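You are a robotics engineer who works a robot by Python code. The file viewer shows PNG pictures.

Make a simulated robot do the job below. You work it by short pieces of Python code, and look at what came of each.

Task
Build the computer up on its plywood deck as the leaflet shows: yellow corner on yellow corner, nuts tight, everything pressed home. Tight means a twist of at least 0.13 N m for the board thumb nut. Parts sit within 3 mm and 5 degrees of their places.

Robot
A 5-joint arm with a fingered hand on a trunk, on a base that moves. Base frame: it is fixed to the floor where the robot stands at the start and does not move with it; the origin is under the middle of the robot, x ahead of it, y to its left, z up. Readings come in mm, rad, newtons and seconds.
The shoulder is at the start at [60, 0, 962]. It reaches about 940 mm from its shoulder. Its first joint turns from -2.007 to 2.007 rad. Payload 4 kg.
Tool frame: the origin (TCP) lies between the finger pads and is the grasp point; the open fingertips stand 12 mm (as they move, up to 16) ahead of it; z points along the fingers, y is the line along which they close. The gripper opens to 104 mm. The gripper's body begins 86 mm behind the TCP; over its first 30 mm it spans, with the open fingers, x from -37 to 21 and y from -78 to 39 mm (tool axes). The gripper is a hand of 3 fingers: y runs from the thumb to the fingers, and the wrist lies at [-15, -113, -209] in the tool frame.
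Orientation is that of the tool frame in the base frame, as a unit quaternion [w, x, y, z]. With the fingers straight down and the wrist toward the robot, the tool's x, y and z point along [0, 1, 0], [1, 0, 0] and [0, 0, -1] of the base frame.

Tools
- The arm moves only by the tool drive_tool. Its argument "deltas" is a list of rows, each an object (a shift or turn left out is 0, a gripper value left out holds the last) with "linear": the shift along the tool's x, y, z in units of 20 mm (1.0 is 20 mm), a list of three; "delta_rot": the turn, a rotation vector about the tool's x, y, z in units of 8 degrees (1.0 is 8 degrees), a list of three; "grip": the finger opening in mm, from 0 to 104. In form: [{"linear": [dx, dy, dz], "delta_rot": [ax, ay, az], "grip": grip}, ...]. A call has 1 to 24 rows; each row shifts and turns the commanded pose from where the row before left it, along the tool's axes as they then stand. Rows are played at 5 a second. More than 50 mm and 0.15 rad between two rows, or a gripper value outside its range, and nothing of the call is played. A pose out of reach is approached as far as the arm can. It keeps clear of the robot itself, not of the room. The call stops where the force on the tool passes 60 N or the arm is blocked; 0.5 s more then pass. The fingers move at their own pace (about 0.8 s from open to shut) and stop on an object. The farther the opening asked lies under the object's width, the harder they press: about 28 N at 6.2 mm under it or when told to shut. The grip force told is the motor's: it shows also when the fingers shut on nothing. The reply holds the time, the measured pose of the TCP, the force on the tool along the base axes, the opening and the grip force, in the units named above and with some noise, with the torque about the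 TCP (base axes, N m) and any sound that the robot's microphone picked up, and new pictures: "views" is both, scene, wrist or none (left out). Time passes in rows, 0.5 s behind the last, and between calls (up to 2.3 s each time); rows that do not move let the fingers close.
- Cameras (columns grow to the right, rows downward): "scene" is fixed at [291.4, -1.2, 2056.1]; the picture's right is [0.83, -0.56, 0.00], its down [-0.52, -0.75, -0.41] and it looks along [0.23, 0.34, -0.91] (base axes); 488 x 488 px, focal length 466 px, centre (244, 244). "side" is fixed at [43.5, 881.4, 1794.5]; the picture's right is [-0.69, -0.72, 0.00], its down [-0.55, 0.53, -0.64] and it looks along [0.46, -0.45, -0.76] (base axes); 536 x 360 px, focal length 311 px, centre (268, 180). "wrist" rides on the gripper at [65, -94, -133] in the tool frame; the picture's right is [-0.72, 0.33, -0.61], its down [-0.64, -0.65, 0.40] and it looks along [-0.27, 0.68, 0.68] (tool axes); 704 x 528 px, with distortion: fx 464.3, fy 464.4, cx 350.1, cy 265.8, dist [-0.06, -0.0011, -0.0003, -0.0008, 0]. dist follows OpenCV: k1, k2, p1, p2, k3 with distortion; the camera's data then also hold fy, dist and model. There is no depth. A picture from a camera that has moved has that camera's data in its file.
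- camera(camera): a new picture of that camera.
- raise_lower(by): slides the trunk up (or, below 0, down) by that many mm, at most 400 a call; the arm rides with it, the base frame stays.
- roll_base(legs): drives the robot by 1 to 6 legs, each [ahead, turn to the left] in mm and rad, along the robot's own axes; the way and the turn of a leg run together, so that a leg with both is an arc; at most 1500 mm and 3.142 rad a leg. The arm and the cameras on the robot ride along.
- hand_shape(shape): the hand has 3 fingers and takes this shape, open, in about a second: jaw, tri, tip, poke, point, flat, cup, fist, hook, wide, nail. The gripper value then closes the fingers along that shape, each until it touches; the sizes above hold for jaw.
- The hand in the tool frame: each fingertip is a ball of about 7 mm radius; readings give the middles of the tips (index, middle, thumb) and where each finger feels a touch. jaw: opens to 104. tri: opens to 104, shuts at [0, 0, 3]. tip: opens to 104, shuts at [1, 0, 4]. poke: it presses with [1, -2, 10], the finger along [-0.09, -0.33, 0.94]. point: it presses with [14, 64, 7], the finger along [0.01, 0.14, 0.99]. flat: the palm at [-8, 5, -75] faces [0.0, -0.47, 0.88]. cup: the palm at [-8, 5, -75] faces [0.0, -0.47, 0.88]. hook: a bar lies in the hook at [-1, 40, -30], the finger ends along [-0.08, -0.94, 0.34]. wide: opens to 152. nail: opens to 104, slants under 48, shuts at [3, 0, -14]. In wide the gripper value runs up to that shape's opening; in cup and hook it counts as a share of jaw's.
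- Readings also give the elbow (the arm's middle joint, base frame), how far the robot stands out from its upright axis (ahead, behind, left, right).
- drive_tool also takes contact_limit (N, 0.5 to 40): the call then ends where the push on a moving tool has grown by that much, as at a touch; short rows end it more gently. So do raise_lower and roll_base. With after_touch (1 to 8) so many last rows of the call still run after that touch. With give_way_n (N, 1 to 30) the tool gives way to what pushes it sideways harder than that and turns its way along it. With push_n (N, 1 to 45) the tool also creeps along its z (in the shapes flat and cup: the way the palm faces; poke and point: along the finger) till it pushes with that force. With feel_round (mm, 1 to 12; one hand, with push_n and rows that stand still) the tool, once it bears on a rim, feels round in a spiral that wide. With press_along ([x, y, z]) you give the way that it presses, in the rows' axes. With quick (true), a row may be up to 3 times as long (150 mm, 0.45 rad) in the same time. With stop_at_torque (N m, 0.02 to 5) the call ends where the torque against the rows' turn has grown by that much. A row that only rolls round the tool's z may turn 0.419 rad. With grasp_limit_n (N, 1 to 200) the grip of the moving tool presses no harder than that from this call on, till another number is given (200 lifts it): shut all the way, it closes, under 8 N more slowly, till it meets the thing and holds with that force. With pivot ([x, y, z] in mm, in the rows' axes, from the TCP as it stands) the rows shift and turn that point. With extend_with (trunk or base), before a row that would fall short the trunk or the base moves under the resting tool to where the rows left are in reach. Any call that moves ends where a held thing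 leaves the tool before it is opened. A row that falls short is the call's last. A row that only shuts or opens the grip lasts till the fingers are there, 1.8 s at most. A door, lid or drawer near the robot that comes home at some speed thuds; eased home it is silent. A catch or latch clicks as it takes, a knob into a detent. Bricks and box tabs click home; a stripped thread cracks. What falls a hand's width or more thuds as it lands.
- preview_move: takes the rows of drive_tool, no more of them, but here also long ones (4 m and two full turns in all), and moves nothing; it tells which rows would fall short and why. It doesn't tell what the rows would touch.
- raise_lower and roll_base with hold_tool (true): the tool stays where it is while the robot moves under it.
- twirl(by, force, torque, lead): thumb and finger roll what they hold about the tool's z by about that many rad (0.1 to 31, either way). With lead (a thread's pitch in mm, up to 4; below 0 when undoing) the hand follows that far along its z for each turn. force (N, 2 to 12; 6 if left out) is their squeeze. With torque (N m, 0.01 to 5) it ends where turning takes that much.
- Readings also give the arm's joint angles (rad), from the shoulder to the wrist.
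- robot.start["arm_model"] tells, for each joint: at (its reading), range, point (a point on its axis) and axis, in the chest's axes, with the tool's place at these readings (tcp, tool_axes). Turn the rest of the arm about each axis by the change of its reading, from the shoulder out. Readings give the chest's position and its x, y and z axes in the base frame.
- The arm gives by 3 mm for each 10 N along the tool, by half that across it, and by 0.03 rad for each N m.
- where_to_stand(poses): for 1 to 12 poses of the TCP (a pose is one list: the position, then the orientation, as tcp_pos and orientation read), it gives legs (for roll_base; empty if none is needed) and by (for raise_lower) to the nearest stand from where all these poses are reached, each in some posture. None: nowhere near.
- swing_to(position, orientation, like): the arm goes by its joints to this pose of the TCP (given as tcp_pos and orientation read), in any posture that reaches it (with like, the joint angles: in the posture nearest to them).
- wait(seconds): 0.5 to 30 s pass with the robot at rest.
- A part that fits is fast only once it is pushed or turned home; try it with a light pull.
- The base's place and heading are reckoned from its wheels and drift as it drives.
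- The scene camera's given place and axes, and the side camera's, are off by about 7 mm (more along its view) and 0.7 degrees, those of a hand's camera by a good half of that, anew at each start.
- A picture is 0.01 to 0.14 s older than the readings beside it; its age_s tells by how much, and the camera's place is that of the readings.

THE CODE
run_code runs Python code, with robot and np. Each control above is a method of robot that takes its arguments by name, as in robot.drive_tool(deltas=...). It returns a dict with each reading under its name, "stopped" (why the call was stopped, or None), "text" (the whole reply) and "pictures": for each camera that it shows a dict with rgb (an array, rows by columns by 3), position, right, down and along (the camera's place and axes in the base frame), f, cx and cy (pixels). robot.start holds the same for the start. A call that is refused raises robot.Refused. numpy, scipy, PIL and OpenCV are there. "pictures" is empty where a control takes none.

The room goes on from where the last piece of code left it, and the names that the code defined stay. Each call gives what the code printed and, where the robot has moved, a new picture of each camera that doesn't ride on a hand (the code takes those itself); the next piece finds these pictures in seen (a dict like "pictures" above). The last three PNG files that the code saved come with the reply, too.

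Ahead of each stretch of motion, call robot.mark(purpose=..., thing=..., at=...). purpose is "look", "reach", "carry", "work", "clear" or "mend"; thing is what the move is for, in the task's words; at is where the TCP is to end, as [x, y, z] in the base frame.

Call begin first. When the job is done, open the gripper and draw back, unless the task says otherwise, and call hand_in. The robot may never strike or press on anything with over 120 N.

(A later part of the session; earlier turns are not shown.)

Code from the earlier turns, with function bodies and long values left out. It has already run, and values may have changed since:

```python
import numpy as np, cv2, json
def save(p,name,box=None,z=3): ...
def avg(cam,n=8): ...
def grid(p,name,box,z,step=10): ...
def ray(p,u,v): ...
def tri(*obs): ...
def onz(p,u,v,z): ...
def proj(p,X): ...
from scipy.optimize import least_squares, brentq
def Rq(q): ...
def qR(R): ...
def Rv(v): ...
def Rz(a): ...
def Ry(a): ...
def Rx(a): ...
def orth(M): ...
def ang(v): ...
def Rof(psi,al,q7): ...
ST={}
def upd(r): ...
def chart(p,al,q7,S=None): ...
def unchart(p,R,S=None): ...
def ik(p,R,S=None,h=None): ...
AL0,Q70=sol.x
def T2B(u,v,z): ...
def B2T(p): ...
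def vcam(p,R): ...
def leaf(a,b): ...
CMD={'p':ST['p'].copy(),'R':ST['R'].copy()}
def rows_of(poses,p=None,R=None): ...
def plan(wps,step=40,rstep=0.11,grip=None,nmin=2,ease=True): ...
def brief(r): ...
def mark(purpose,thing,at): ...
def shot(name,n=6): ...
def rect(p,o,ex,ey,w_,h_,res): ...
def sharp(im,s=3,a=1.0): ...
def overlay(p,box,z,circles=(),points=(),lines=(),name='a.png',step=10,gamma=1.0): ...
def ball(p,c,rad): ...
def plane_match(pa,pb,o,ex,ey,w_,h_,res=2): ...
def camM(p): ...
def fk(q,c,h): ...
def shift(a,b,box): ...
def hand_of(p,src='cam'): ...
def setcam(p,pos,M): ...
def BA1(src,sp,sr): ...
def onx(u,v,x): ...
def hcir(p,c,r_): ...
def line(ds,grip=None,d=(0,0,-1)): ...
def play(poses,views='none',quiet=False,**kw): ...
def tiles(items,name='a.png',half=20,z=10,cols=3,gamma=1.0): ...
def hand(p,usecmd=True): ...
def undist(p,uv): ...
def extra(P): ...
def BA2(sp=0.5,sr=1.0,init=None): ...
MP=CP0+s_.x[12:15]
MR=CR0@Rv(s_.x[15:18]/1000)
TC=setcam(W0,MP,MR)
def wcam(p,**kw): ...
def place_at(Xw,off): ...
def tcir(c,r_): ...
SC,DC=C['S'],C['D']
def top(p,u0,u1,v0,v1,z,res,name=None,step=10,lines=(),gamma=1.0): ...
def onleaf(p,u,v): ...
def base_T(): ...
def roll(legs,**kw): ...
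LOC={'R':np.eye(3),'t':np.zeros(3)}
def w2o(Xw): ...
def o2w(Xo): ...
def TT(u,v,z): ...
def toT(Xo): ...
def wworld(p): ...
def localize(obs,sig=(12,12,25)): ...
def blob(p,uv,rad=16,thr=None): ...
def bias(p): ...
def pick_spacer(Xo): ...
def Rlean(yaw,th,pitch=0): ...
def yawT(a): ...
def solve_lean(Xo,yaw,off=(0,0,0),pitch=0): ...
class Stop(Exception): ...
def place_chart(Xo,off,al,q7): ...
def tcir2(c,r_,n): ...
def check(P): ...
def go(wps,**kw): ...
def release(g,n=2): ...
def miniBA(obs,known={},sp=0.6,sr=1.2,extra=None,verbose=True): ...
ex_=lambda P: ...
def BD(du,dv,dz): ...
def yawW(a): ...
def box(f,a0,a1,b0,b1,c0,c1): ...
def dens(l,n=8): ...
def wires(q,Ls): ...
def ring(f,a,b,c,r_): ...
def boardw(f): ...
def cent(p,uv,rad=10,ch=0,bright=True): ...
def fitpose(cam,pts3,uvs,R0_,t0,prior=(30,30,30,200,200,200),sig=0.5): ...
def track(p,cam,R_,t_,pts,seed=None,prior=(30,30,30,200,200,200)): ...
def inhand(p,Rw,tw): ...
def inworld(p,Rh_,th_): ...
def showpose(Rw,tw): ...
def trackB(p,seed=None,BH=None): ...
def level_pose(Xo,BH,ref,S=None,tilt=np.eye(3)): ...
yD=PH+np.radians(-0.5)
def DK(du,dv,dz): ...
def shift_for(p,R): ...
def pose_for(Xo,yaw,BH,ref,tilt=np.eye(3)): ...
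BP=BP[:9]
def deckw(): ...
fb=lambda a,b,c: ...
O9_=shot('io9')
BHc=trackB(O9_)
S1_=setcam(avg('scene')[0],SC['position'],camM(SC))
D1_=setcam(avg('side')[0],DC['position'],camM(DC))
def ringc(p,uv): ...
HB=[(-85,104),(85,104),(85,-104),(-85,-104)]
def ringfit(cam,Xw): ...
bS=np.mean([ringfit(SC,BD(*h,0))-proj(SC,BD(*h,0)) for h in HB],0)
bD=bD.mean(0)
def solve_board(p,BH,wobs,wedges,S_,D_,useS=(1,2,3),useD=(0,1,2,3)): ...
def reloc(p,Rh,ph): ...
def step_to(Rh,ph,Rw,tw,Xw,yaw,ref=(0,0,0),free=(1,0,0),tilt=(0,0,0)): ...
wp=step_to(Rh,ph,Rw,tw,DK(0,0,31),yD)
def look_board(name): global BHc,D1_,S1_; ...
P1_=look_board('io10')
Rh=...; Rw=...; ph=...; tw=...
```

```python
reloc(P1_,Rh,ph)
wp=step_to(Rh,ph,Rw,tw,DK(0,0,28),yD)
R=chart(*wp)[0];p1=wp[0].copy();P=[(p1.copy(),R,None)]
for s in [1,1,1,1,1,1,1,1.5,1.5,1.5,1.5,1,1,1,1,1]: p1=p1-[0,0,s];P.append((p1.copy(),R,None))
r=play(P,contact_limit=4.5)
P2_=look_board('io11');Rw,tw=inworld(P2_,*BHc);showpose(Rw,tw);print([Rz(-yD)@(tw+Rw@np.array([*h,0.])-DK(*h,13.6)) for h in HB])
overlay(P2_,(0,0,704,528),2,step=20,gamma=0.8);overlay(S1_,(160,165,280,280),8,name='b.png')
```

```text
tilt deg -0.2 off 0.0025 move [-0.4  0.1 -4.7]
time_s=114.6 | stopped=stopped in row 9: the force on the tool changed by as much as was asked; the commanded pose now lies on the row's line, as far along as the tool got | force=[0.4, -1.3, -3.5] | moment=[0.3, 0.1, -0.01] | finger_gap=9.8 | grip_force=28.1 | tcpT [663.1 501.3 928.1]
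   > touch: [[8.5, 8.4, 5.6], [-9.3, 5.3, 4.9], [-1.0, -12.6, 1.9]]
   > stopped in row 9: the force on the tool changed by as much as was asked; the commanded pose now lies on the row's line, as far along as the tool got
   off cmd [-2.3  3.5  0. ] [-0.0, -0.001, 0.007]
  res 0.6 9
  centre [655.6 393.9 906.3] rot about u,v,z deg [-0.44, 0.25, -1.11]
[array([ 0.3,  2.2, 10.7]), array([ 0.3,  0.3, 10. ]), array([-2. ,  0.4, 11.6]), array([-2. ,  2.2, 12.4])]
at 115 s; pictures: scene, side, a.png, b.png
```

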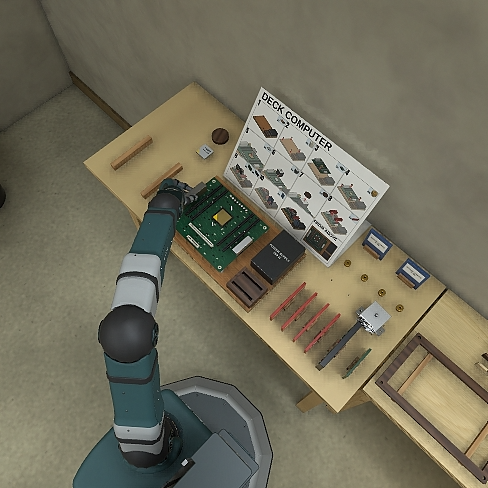

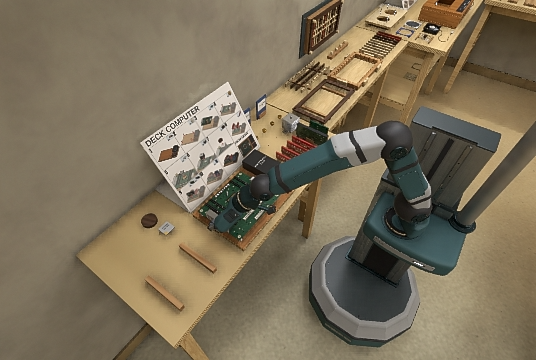

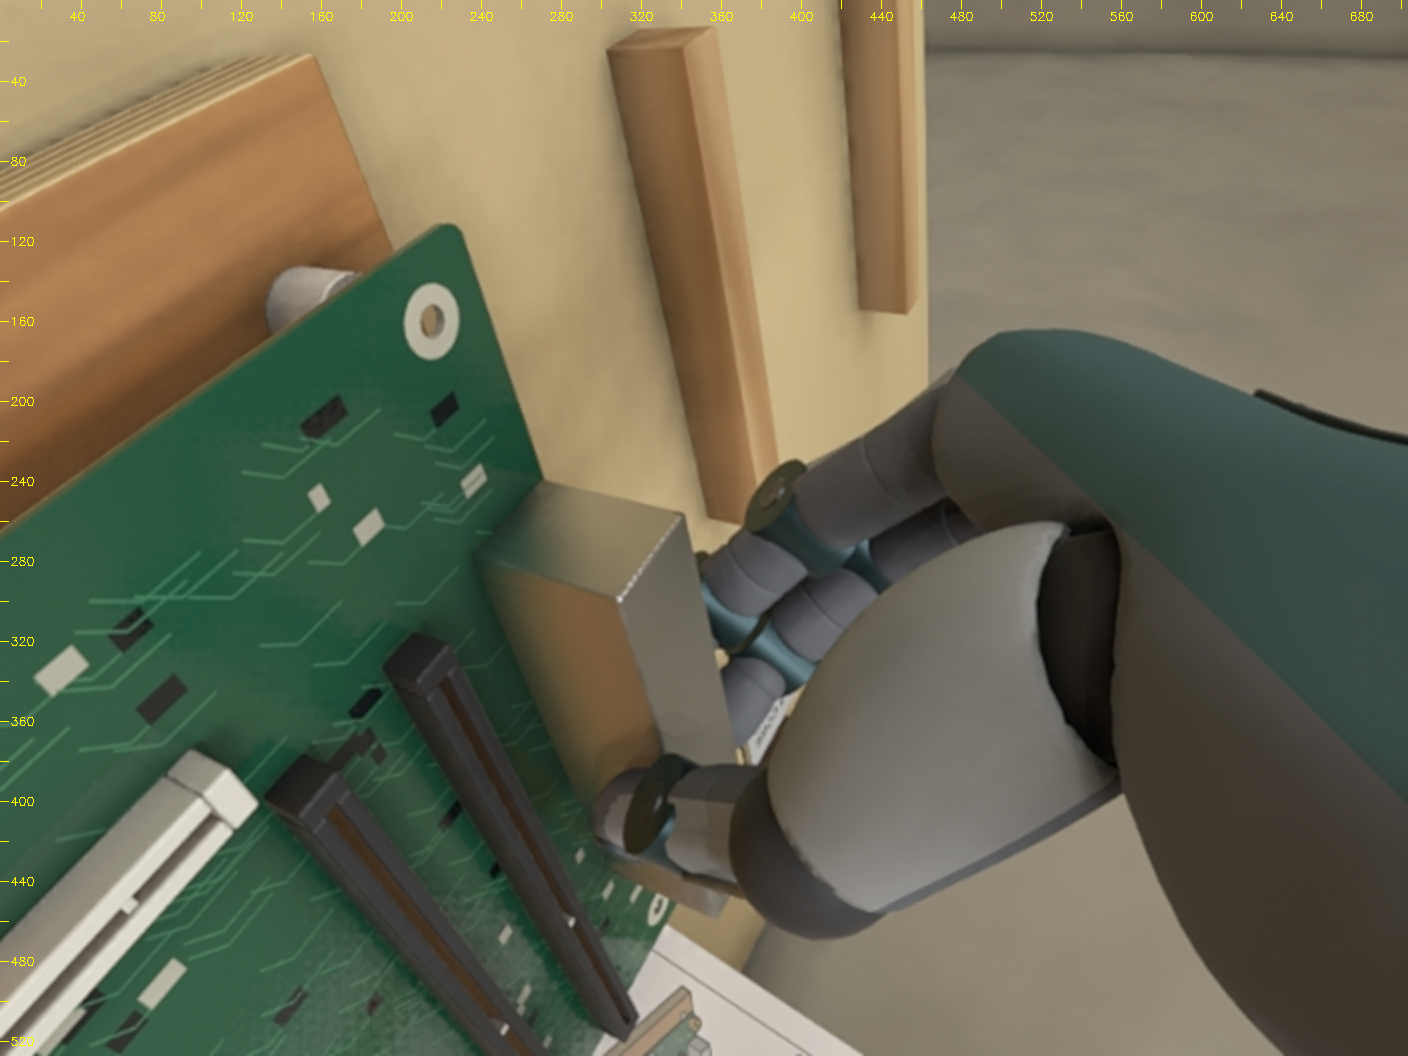

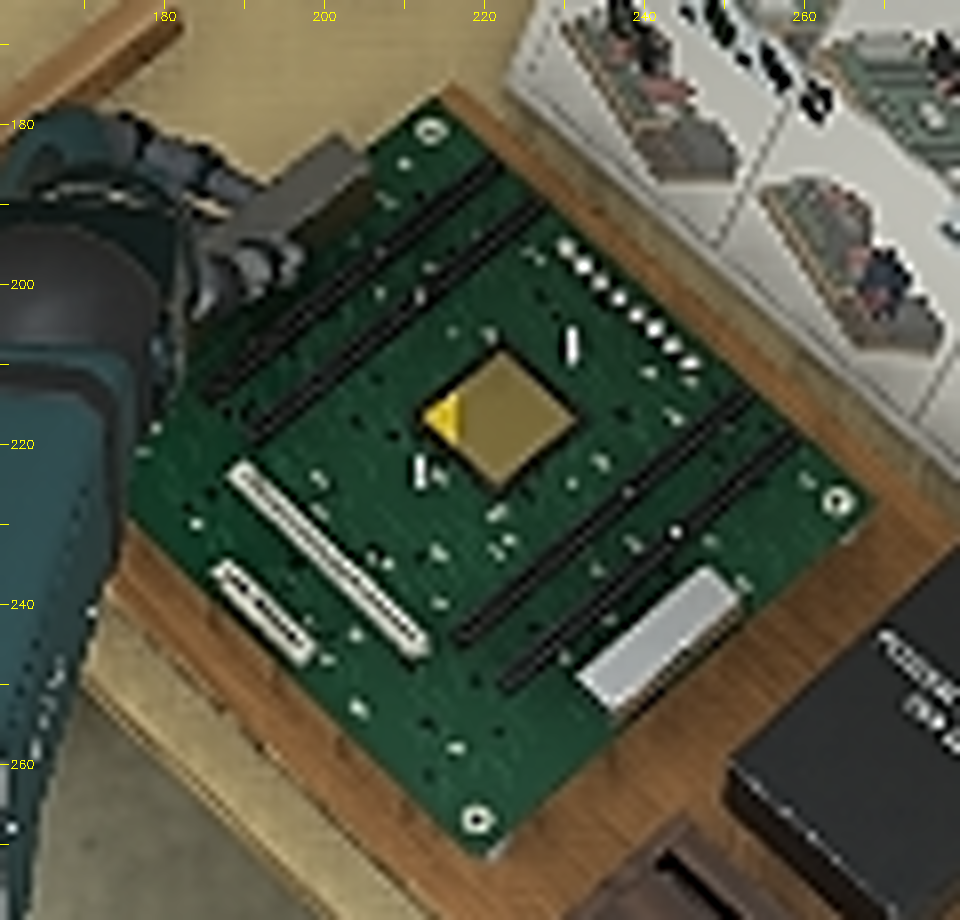

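```python
tiles([(P2_,(156.5,27)),(P2_,(150,152),wires(wworld(P2_),deckw()),[]),(P2_,(215,160))],half=26,z=9,gamma=0.8)
Rw,tw,Rh,ph=solve_board(P2_,BHc,[(DK(-114.5,124.2,0),(156.3,27),1.0)],[(DK(-114.5,124.7,0),DK(-114.5,-235,0),(0,106)),(DK(-114.5,124.2,0),DK(114.5,124.2,0),(196.5,123.5))],S1_,D1_)
```

```text
centre [655.3 393.8 906.3] rot about u,v,z deg [-0.44, 0.25, -1.37]
  centre [655.9 393.9 906.3] rot about u,v,z deg [-0.42, 0.28, -1.15]
  x [ 0.4  0.1  0.   0.1  0.3 -1.3  0.1 -0.  -0.   0.3  0.3  0.6] res [ 0.8 -0.5  0.8  0.6 -0.8 -0.7 -0.2  0.1 -0.6  0.   0.3  0.3  0.3  0.3 -0.  -0.1  1.2 -0.6]
  holes - studs [array([ 0.7,  2.2, 10.8]), array([ 0.7,  0.3, 10. ]), array([-1.7,  0.3, 11.5]), array([-1.7,  2.2, 12.3])]
at 115 s; pictures: a.png
```

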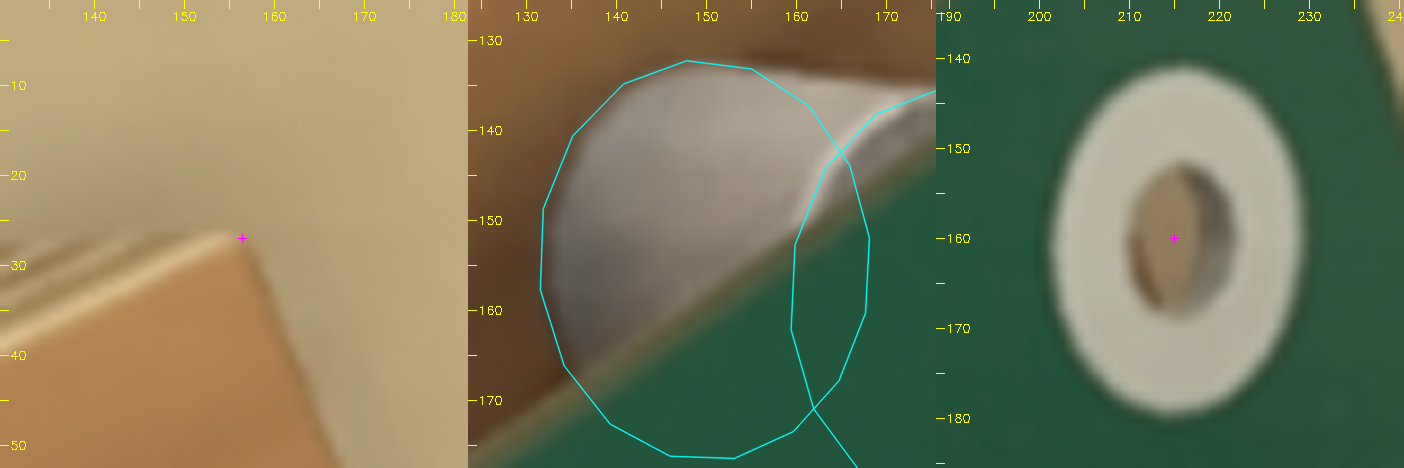

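```python
reloc(P2_,Rh,ph)
wp=step_to(Rh,ph,Rw,tw,DK(0,0,27.2),yD+0.001,free=(0.7,0.7,0))
r=go([wp],step=2,rstep=0.008)
P3_=look_board('io12');q=wworld(P3_);cpx=proj(q,DK(-114.5,124.2,0));tiles([(P3_,cpx,wires(q,deckw())),(P3_,proj(q,DK(-85,104,3)),wires(q,deckw()),[]),(P3_,(215,160))],half=26,z=9,gamma=0.8)
Rw,tw,Rh,ph=solve_board(P3_,BHc,[(DK(-114.5,124.2,0),cpx,4)],[],S1_,D1_)
```

```text
tilt deg -0.84 off 0.0008 move [-1.2 -1.2  2.1]
time_s=115.4 | stopped=None | force=[0.0, 0.2, -4.0] | moment=[0.33, 0.06, -0.02] | finger_gap=9.8 | grip_force=28.0 | tcpT [661.5 499.3 928.1]
   > touch: [[8.5, 8.0, 4.2], [-9.1, 5.9, 5.8], [0.2, -13.0, 2.0]]
   off cmd [-2.6  2.6 -2.1] [0.006, 0.002, -0.001]
  res 0.6 9
  centre [655.2 391.7 906.1] rot about u,v,z deg [-0.11, -0.77, -0.88]
  centre [656.6 392.  906.3] rot about u,v,z deg [-0.16, -0.83, -0.82]
  x [ 1.2  0.5  0.1 -0.2 -0.2  1.1  0.   0.   0.  -0.5 -0.9 -0.2] res [-0.6 -1.1 -0.4  0.   0.2  0.2 -0.4  0.6  0.  -0.8  0.6  0.6 -0.3  0.5 -1.2 -0.4]
  holes - studs [array([ 0.8, -0.2,  9.7]), array([ 0.8, -1.2, 12.2]), array([-0.4, -1.2, 12.7]), array([-0.4, -0.2, 10.3])]
at 115 s; pictures: scene, side, a.png
```

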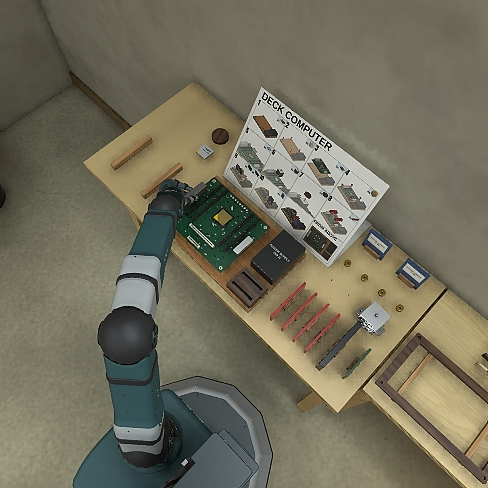

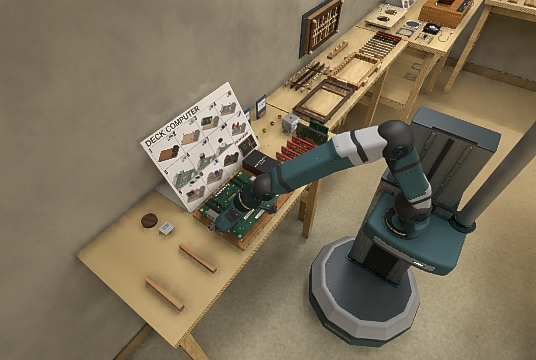

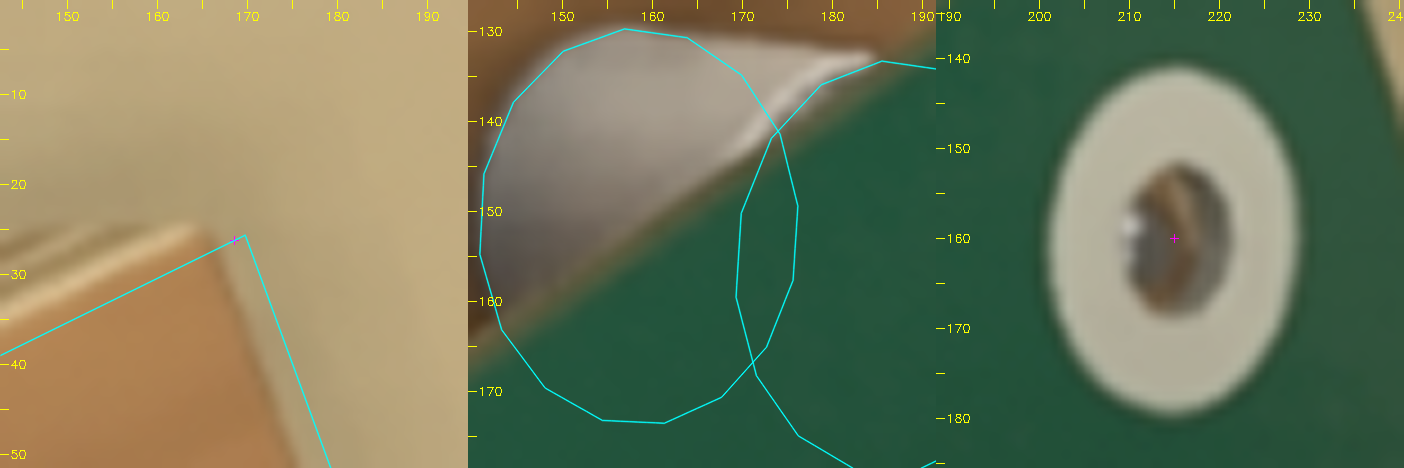

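```python
r=play(line([0.8]*6+[1.2]*5+[0.8]*6),contact_limit=6)
P4_=look_board('io13');Rw,tw=inworld(P4_,*BHc);showpose(Rw,tw);print([Rz(-yD)@(tw+Rw@np.array([*h,0.])-DK(*h,13.6)) for h in HB])
overlay(P4_,(0,0,704,528),1.5,step=20,gamma=0.8);overlay(S1_,(160,165,280,280),8,name='b.png')
```

```text
time_s=118.1 | stopped=stopped in row 11: the force on the tool changed by as much as was asked; the commanded pose now lies on the row's line, as far along as the tool got | force=[-2.0, 0.8, -2.8] | moment=[0.27, -0.01, -0.07] | finger_gap=9.8 | grip_force=27.9 | tcpT [661.9 498.4 922.8]
   > touch: [[7.8, 9.3, 4.6], [-8.9, 6.3, 5.0], [-1.8, -12.1, 2.4]]
   > stopped in row 11: the force on the tool changed by as much as was asked; the commanded pose now lies on the row's line, as far along as the tool got
   off cmd [-2.1  1.7  0. ] [0.003, -0.0, 0.003]
  res 3.4 9
  centre [655.8 391.1 904.9] rot about u,v,z deg [-2.84, -2.95, -1.07]
[array([ 0.7, -1. ,  0.3]), array([ 0.4, -2.4,  9.1]), array([-1.9, -2.2, 19.3]), array([-1.7, -0.7, 10.4])]
at 118 s; pictures: scene, side, a.png, b.png
```

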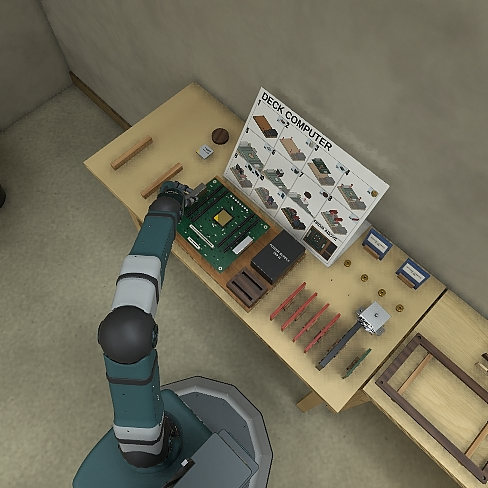

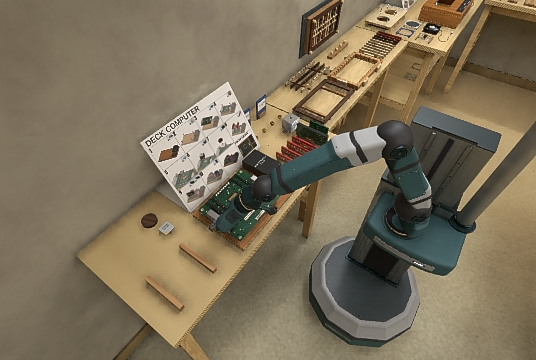

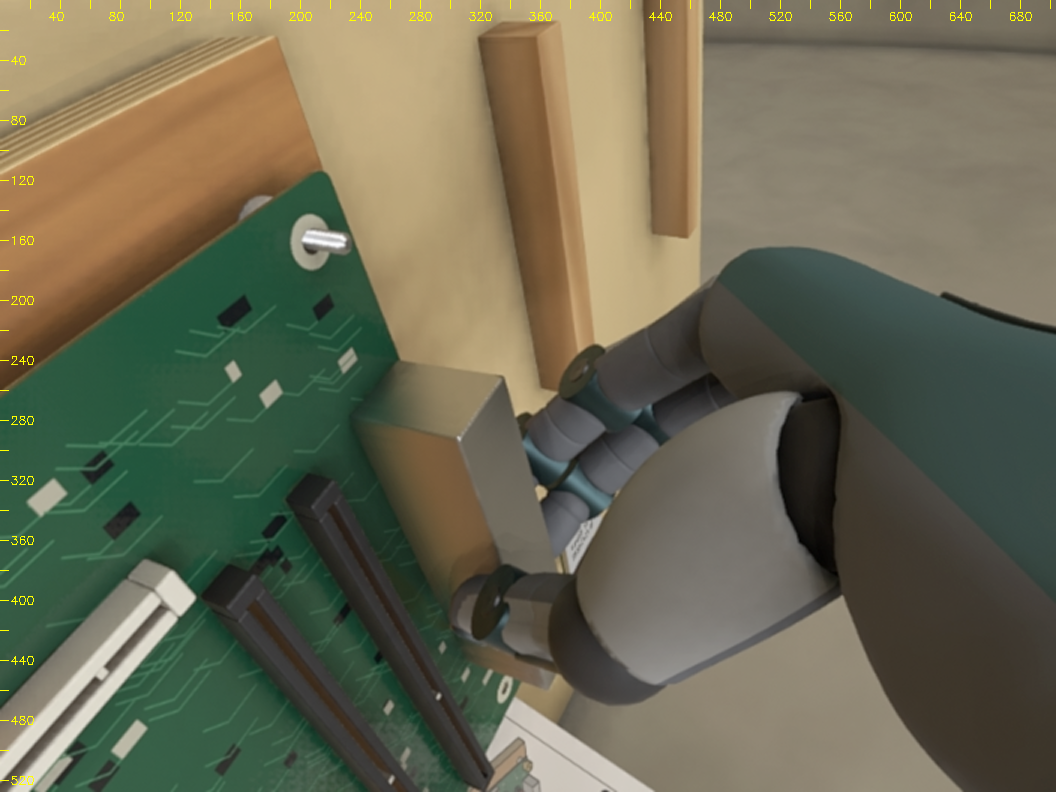

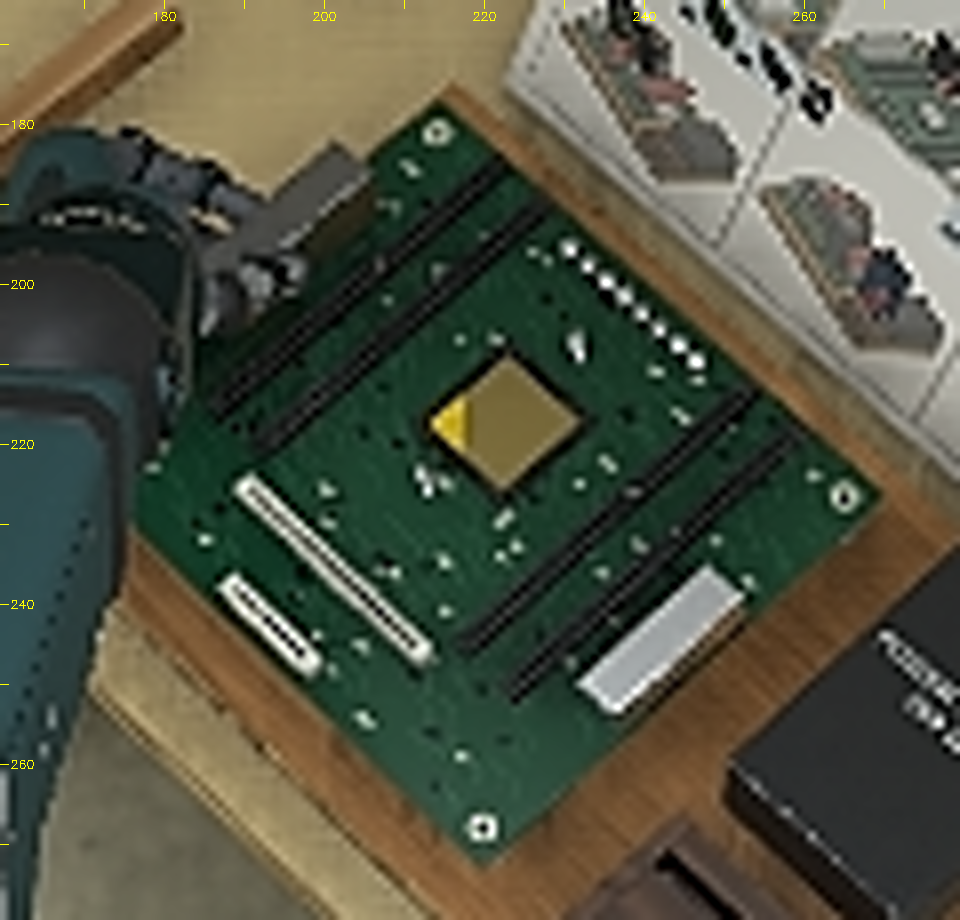

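```python
BPall=BP;BP=BPall[1:]
def trackB(p,seed=None,BH=None):
    Rh_,th_=BH or BHc
    for it in range(2):
        P3=[];U=[]
        for b,rad in BP:
            uv=proj(TC,Rh_@b+th_)
            if 8<uv[0]<696 and 8<uv[1]<520: P3.append(b);U.append(cent(p,uv,int(rad*1.3)))
        Rh_,th_,e=fitpose(TC,P3,U,Rh_,th_)
    print('  res',np.round(np.abs(e).max(),1),len(U));return Rh_,th_
BHc=trackB(P4_);solve_board(P4_,BHc,[(DK(-85,104,21.4),(230,161.3),2)],[],S1_,D1_)
dT=lambda u,v,z:LOC['R']@T2B(u,v,z)
r=play(line([0.4]*5+[0,0],d=dT(0,1,0)))
P5_=look_board('io14');Rw,tw,Rh,ph=solve_board(P5_,BHc,[(DK(-85,104,21.4),proj(wworld(P5_),DK(-85,104,21.4)),4)],[],S1_,D1_)
overlay(P5_,(0,0,704,528),1.5,step=20,gamma=0.8);overlay(S1_,(160,165,280,280),8,name='b.png')
```

```text
res 0.7 8
  centre [654.9 390.7 905.5] rot about u,v,z deg [-2.94, -3.8, -1.37]
  centre [655.8 390.6 905.4] rot about u,v,z deg [-2.9, -3.83, -1.37]
  x [ 0.3 -0.3 -0.1  0.1 -0.2  0.2  0.1 -0.   0.   0.6 -0.2 -0.1] res [-0.3 -1.4 -0.4  0.5 -0.6 -0.1 -0.3  0.7 -0.1  0.2 -0.6  0.5 -0.  -0.1 -0.1 -2.1]
  holes - studs [array([ 1.4, -1.1, -0.6]), array([ 1. , -3.4, 10.8]), array([-2.5, -3.1, 21.2]), array([-2.1, -0.8,  9.7])]
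time_s=119.5 | stopped=None | force=[-2.5, -1.3, -2.6] | moment=[0.28, 0.03, -0.04] | finger_gap=9.8 | grip_force=27.9 | tcpT [662.2 498.3 922.5]
   > mean force: [-3.13, -1.37, -2.76]
   > touch: [[8.4, 9.0, 4.6], [-9.0, 7.5, 4.9], [-1.7, -13.3, 1.5]]
   off cmd [-1.4 -0.2 -0.3] [0.003, -0.0, 0.003]
  res 0.7 8
  centre [657.3 391.6 905.6] rot about u,v,z deg [-2.56, -3.38, -0.98]
  centre [657.  391.8 905.3] rot about u,v,z deg [-2.56, -3.38, -1.03]
  x [-0.2  0.2 -0.2  0.  -0.  -0.7 -0.   0.  -0.   0.   0.1 -0.1] res [ 0.   0.3  0.3 -0.6 -0.1  0.1 -0.5  0.6  0.2 -0.   0.7 -0.  -0.4  0.2 -5.  -3.5]
  holes - studs [array([ 1.8, -0.3,  0.6]), array([ 1.5, -1.6, 10.7]), array([-0.7, -1.4, 19.9]), array([-0.4, -0.1,  9.8])]
at 120 s; pictures: scene, side, a.png, b.png
```

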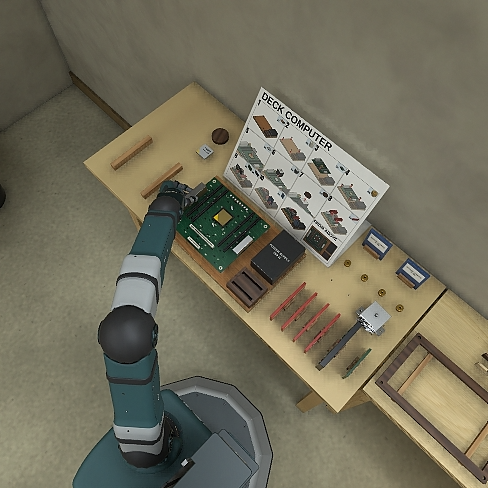

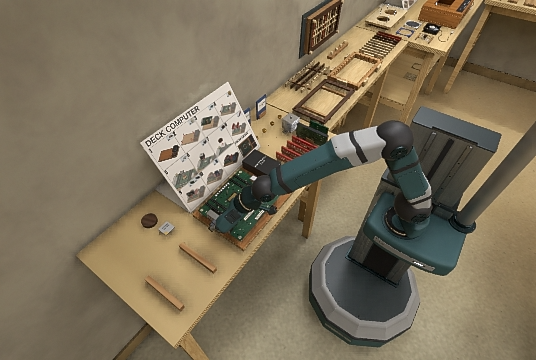

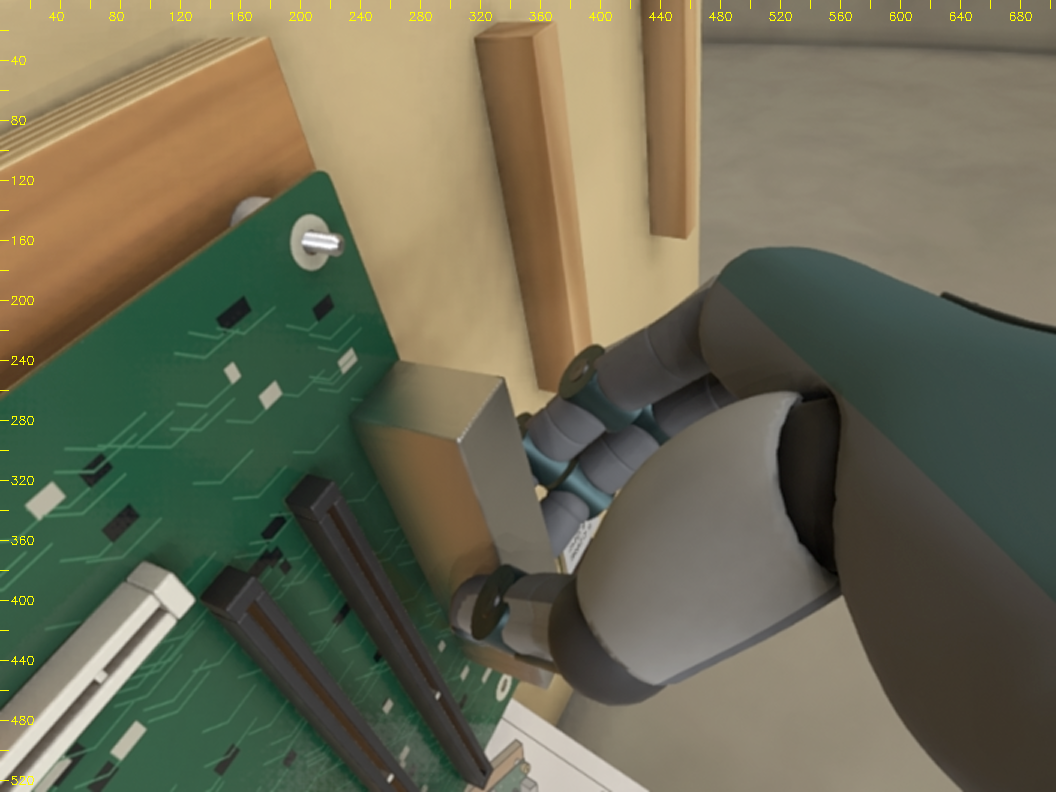

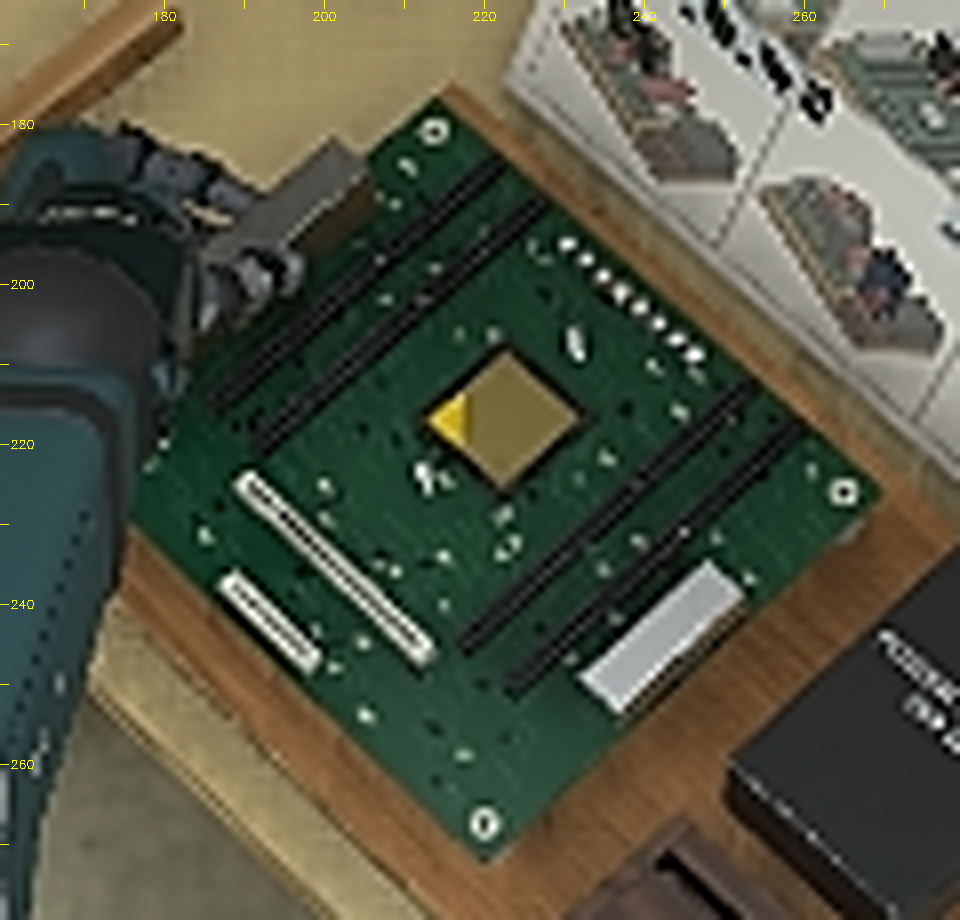

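```python
r=play(line([0.4]*6+[0,0],d=dT(-0.35,1,0)))
P6_=look_board('io15');Rw,tw,Rh,ph=solve_board(P6_,BHc,[(DK(-85,104,21.4),proj(wworld(P6_),DK(-85,104,21.4)),4)],[],S1_,D1_)
overlay(P6_,(0,0,704,528),1.5,step=20,gamma=0.8);overlay(S1_,(160,165,280,280),8,name='b.png')
```

```text
time_s=121.2 | stopped=None | force=[2.1, -3.8, -3.2] | moment=[0.24, 0.03, -0.07] | finger_gap=9.8 | grip_force=27.9 | tcpT [661.6 500.  922.5]
   > mean force: [1.98, -4.29, -3.33]
   > touch: [[8.2, 7.4, 4.7], [-9.3, 7.8, 4.9], [-2.7, -13.4, 2.7]]
   off cmd [-1.1 -0.8 -0.3] [0.004, 0.004, 0.003]
  res 0.7 8
  centre [657.7 392.8 906.4] rot about u,v,z deg [-3.03, -1.25, -0.39]
  centre [658.3 393.1 906.2] rot about u,v,z deg [-3.04, -1.26, -0.43]
  x [ 0.5  0.4 -0.2 -0.  -0.1 -0.5  0.   0.  -0.  -0.2 -0.2 -0.1] res [-0.2 -0.3 -0.2 -0.4 -0.2  0.6 -0.2  0.3  0.6  0.2 -0.1 -0.1 -0.   0.2 -4.3 -6.5]
  holes - studs [array([1.8, 0.2, 3.7]), array([1.8, 0.5, 7.5]), array([ 1.9,  0.8, 18.5]), array([ 2. ,  0.5, 14.7])]
at 121 s; pictures: scene, side, a.png, b.png
```

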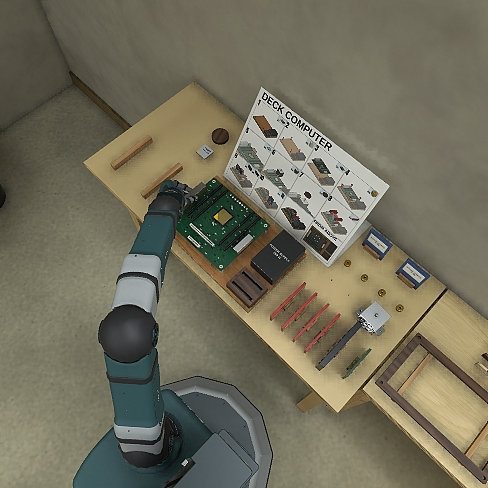

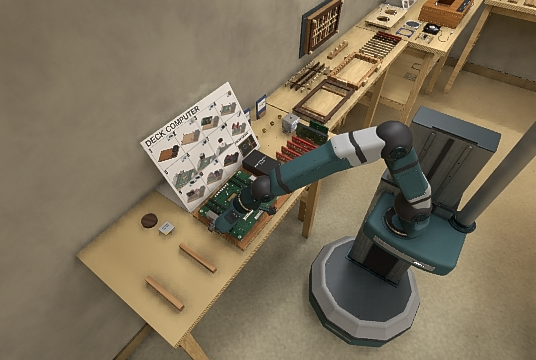

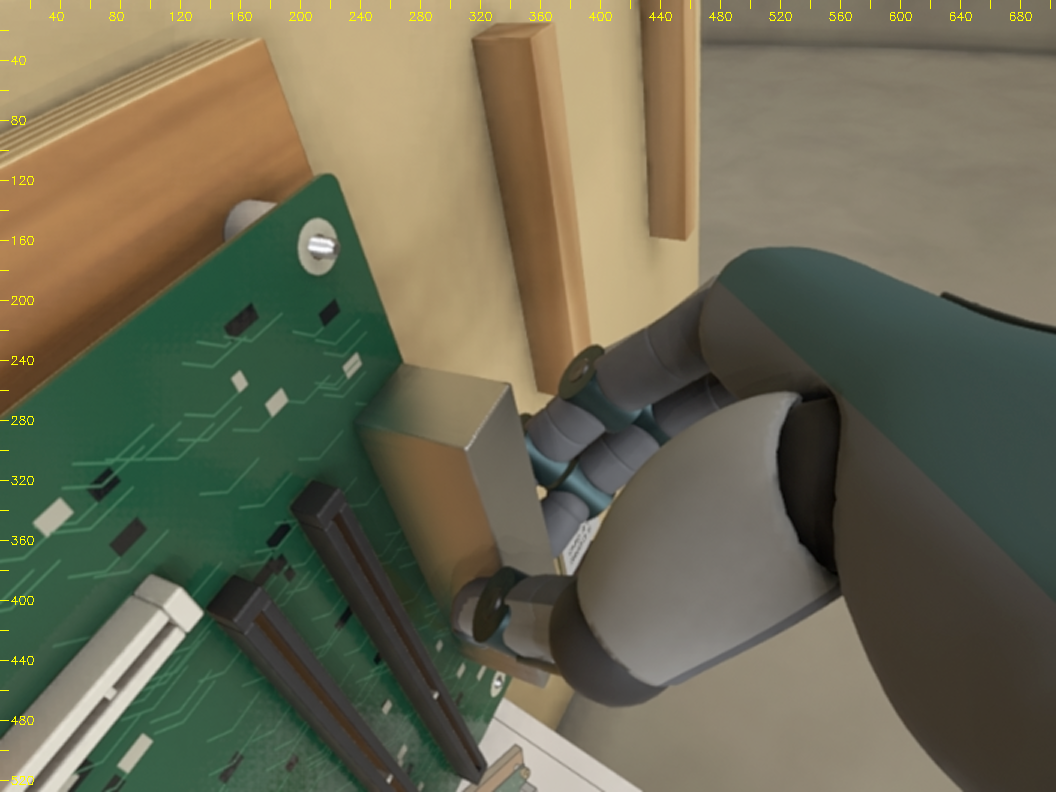

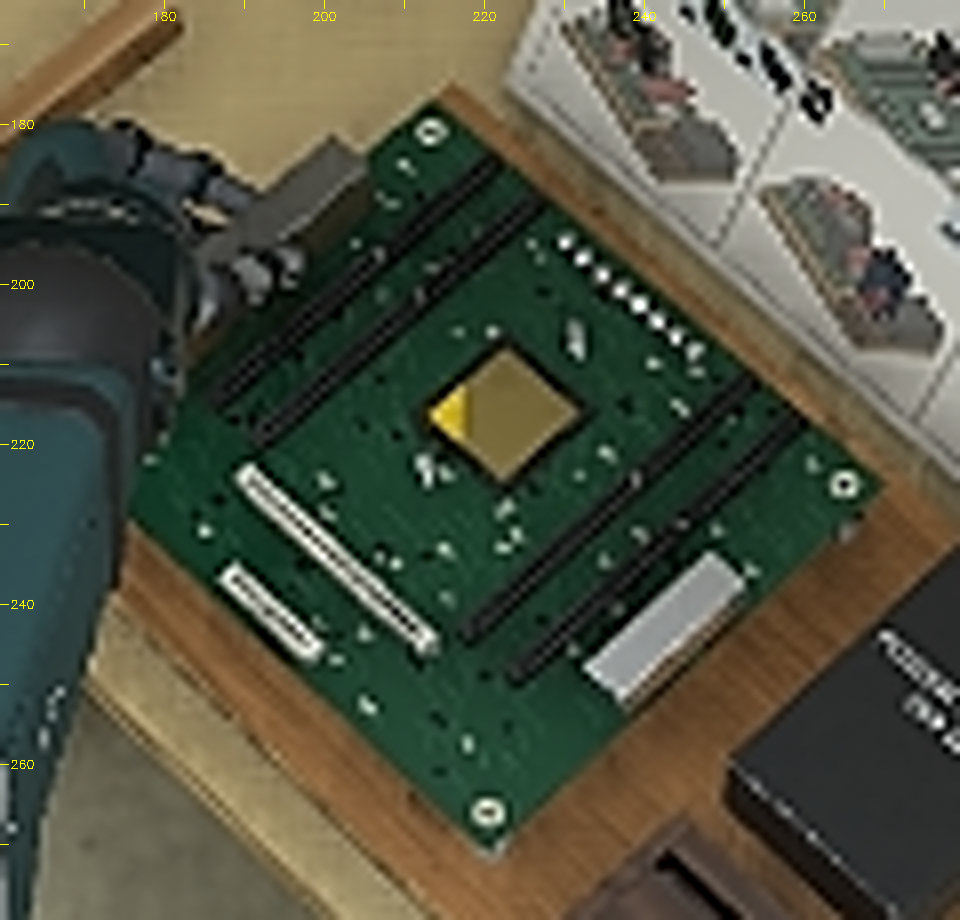

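```python
P=line([0.6,0.6],d=dT(0.2,-1,-0.5));p1=P[-1][0].copy()
for s in [1,1,1,1]: p1=p1-[0,0,s];P.append((p1.copy(),CMD['R'],None))
P+=[(p1.copy(),CMD['R'],None)]*2
r=play(P,grasp_limit_n=18)
P7_=look_board('io16');Rw,tw,Rh,ph=solve_board(P7_,BHc,[(DK(-85,104,21.4),proj(wworld(P7_),DK(-85,104,21.4)),4)],[],S1_,D1_)
overlay(P7_,(0,0,704,528),1.5,step=20,gamma=0.8);overlay(S1_,(160,165,280,280),8,name='b.png')
```

```text
time_s=122.9 | stopped=None | force=[0.5, -1.6, -2.7] | moment=[0.21, 0.06, -0.03] | finger_gap=10.7 | grip_force=18.1 | tcpT [661.9 500.1 917.7]
   > mean force: [1.55, -1.74, -2.98]
   > touch: [[9.0, 7.4, 5.0], [-7.7, 6.5, 5.0], [-1.4, -14.1, 2.0]]
   off cmd [-1.2  0.4 -0.5] [0.005, 0.002, 0.001]
  res 0.7 8
  centre [656.8 392.8 895.9] rot about u,v,z deg [-0.24, -0.41, -0.4]
  centre [657.3 393.  895.5] rot about u,v,z deg [-0.21, -0.39, -0.47]
  x [ 0.6  0.3 -0.4  0.1  0.1 -1.   0.  -0.  -0.   0.4  0.4 -0.1] res [-0.1 -0.3 -0.4 -0.5  0.5  0.5 -0.6  0.   0.8  1.  -1.  -0.3 -0.6 -0.1  0.4 -2.6]
  holes - studs [array([ 0.9,  0.3, -0.6]), array([0.8, 0.4, 0.6]), array([1. , 0.4, 1.3]), array([1. , 0.3, 0.2])]
at 123 s; pictures: scene, side, a.png, b.png
```

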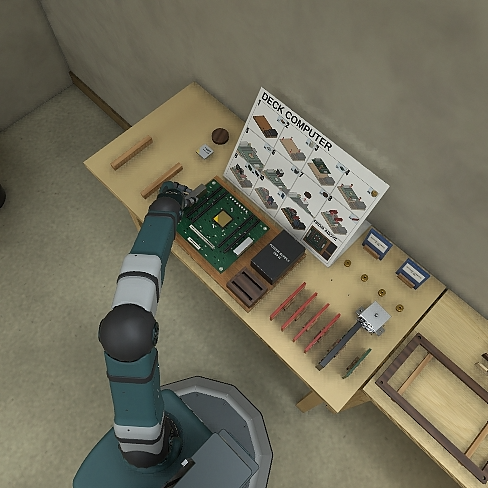

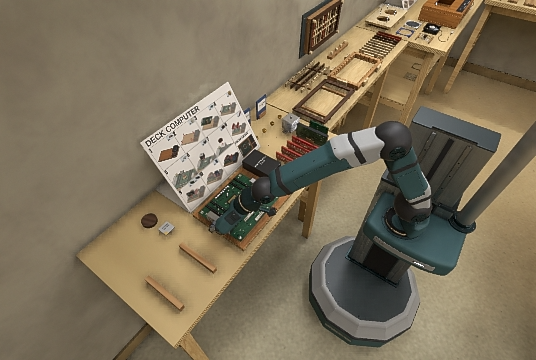

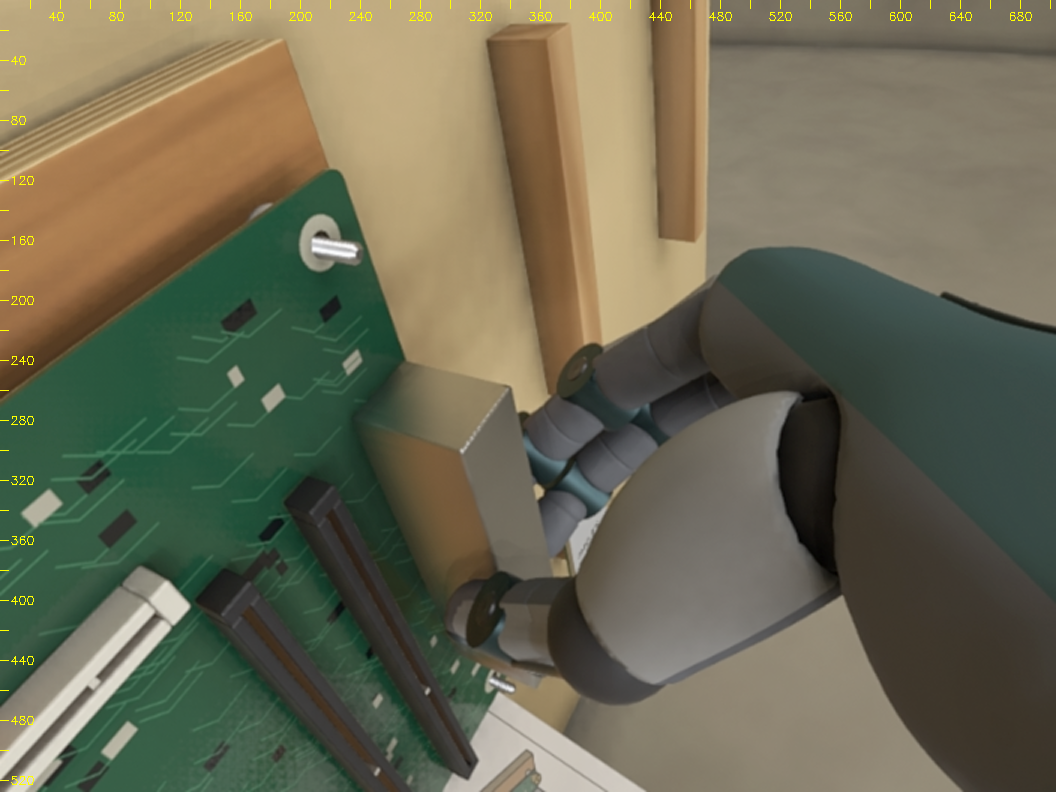

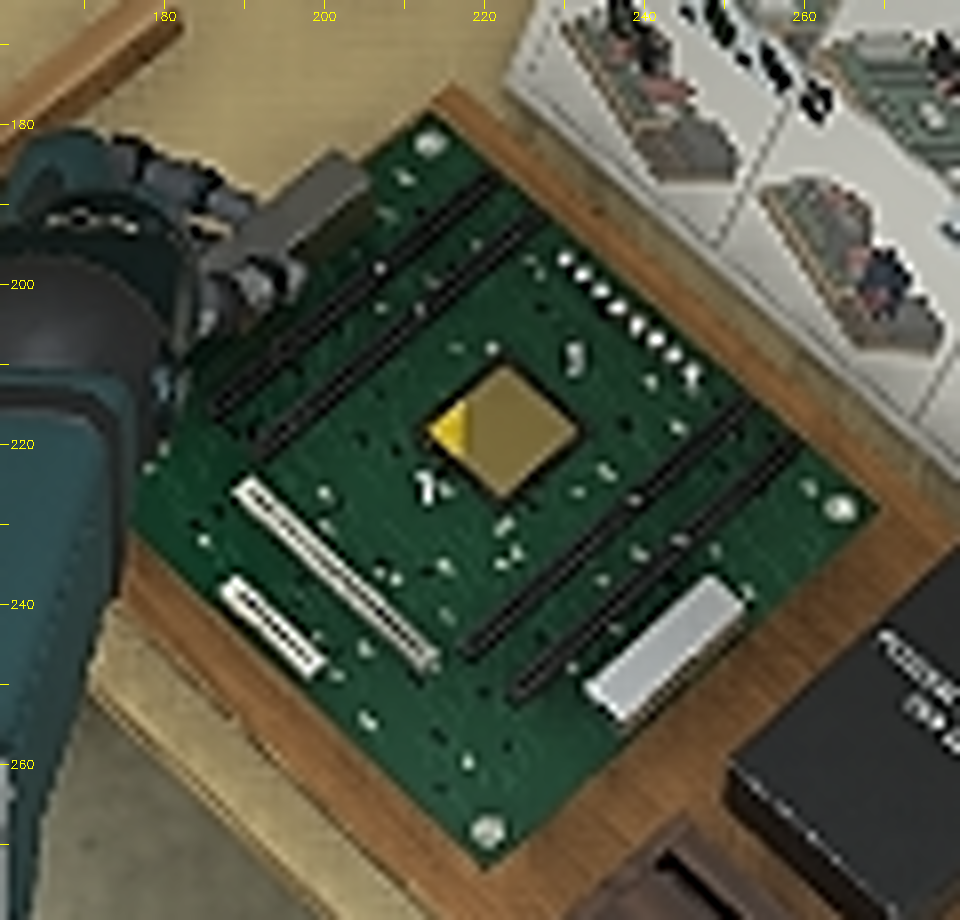

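```python
reloc(P7_,Rh,ph)
for nm,uv,z in [('d1L',(371.5,227.7),965),('d1R',(392,244.3),965),('d2L',(408,258),965),('d2R',(429,275.5),965),('h1',(363,246),880),('coolBL',(375,300.5),931),('coolBR',(391.3,315.7),931)]: print(nm,B2T(onz(SC,*uv,z)),end='; ')
print(B2T(tri((SC,408,258),(DC,255.5,101))[0]))
mark('clear','board',CMD['p']+[0,0,60]);release(36,3)
al,q7,_,_=unchart(CMD['p'],CMD['R']);t0=toT(CMD['p'])
go([(TT(t0[0]-3,t0[1],950),al,q7),(TT(650,420,1000),(al+AL0)/2,q7*0.6)],step=35,quiet=True)
NUT=[T2B(832.8,61.9,876),T2B(831.7,2.2,876),T2B(831.5,-57.3,876),T2B(831.4,-117.3,876)]
mark('reach','board thumb nut',w2o(NUT[1]))
r=upd(robot.hand_shape(shape='tip'))
r=go([(TT(720,130,1010),AL0,0),(TT(815,10,970),AL0,0),(TT(829,2,930),AL0,0)],step=45,rstep=0.13,grip=28)
Q1=shot('nut2a');Q1['LOC']=(LOC['R'].copy(),LOC['t'].copy());q=wworld(Q1);overlay(Q1,(0,0,704,528),2,step=20,lines=[hcir(q,n,9) for n in NUT])
```

```text
d1L [912.9  70.3 965. ]; d1R [912.9   2.9 965. ]; d2L [911.3 -49.6 965. ]; d2R [ 910.2 -115.7  965. ]; h1 [899.9  61.8 880. ]; coolBL [777.1 -59.9 931. ]; coolBR [ 774.7 -113.4  931. ]; [913.2 -49.4 963. ]
time_s=131.6 | stopped=None | force=[0.4, -0.7, 0.5] | moment=[0.03, 0.03, -0.03] | finger_gap=26.1 | grip_force=0.0 | tcpT [827.4   3.3 930.3]
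   off cmd [-3.5  2.3  0.3] [0.001, -0.001, 0.002]
at 132 s; pictures: scene, side, a.png
```

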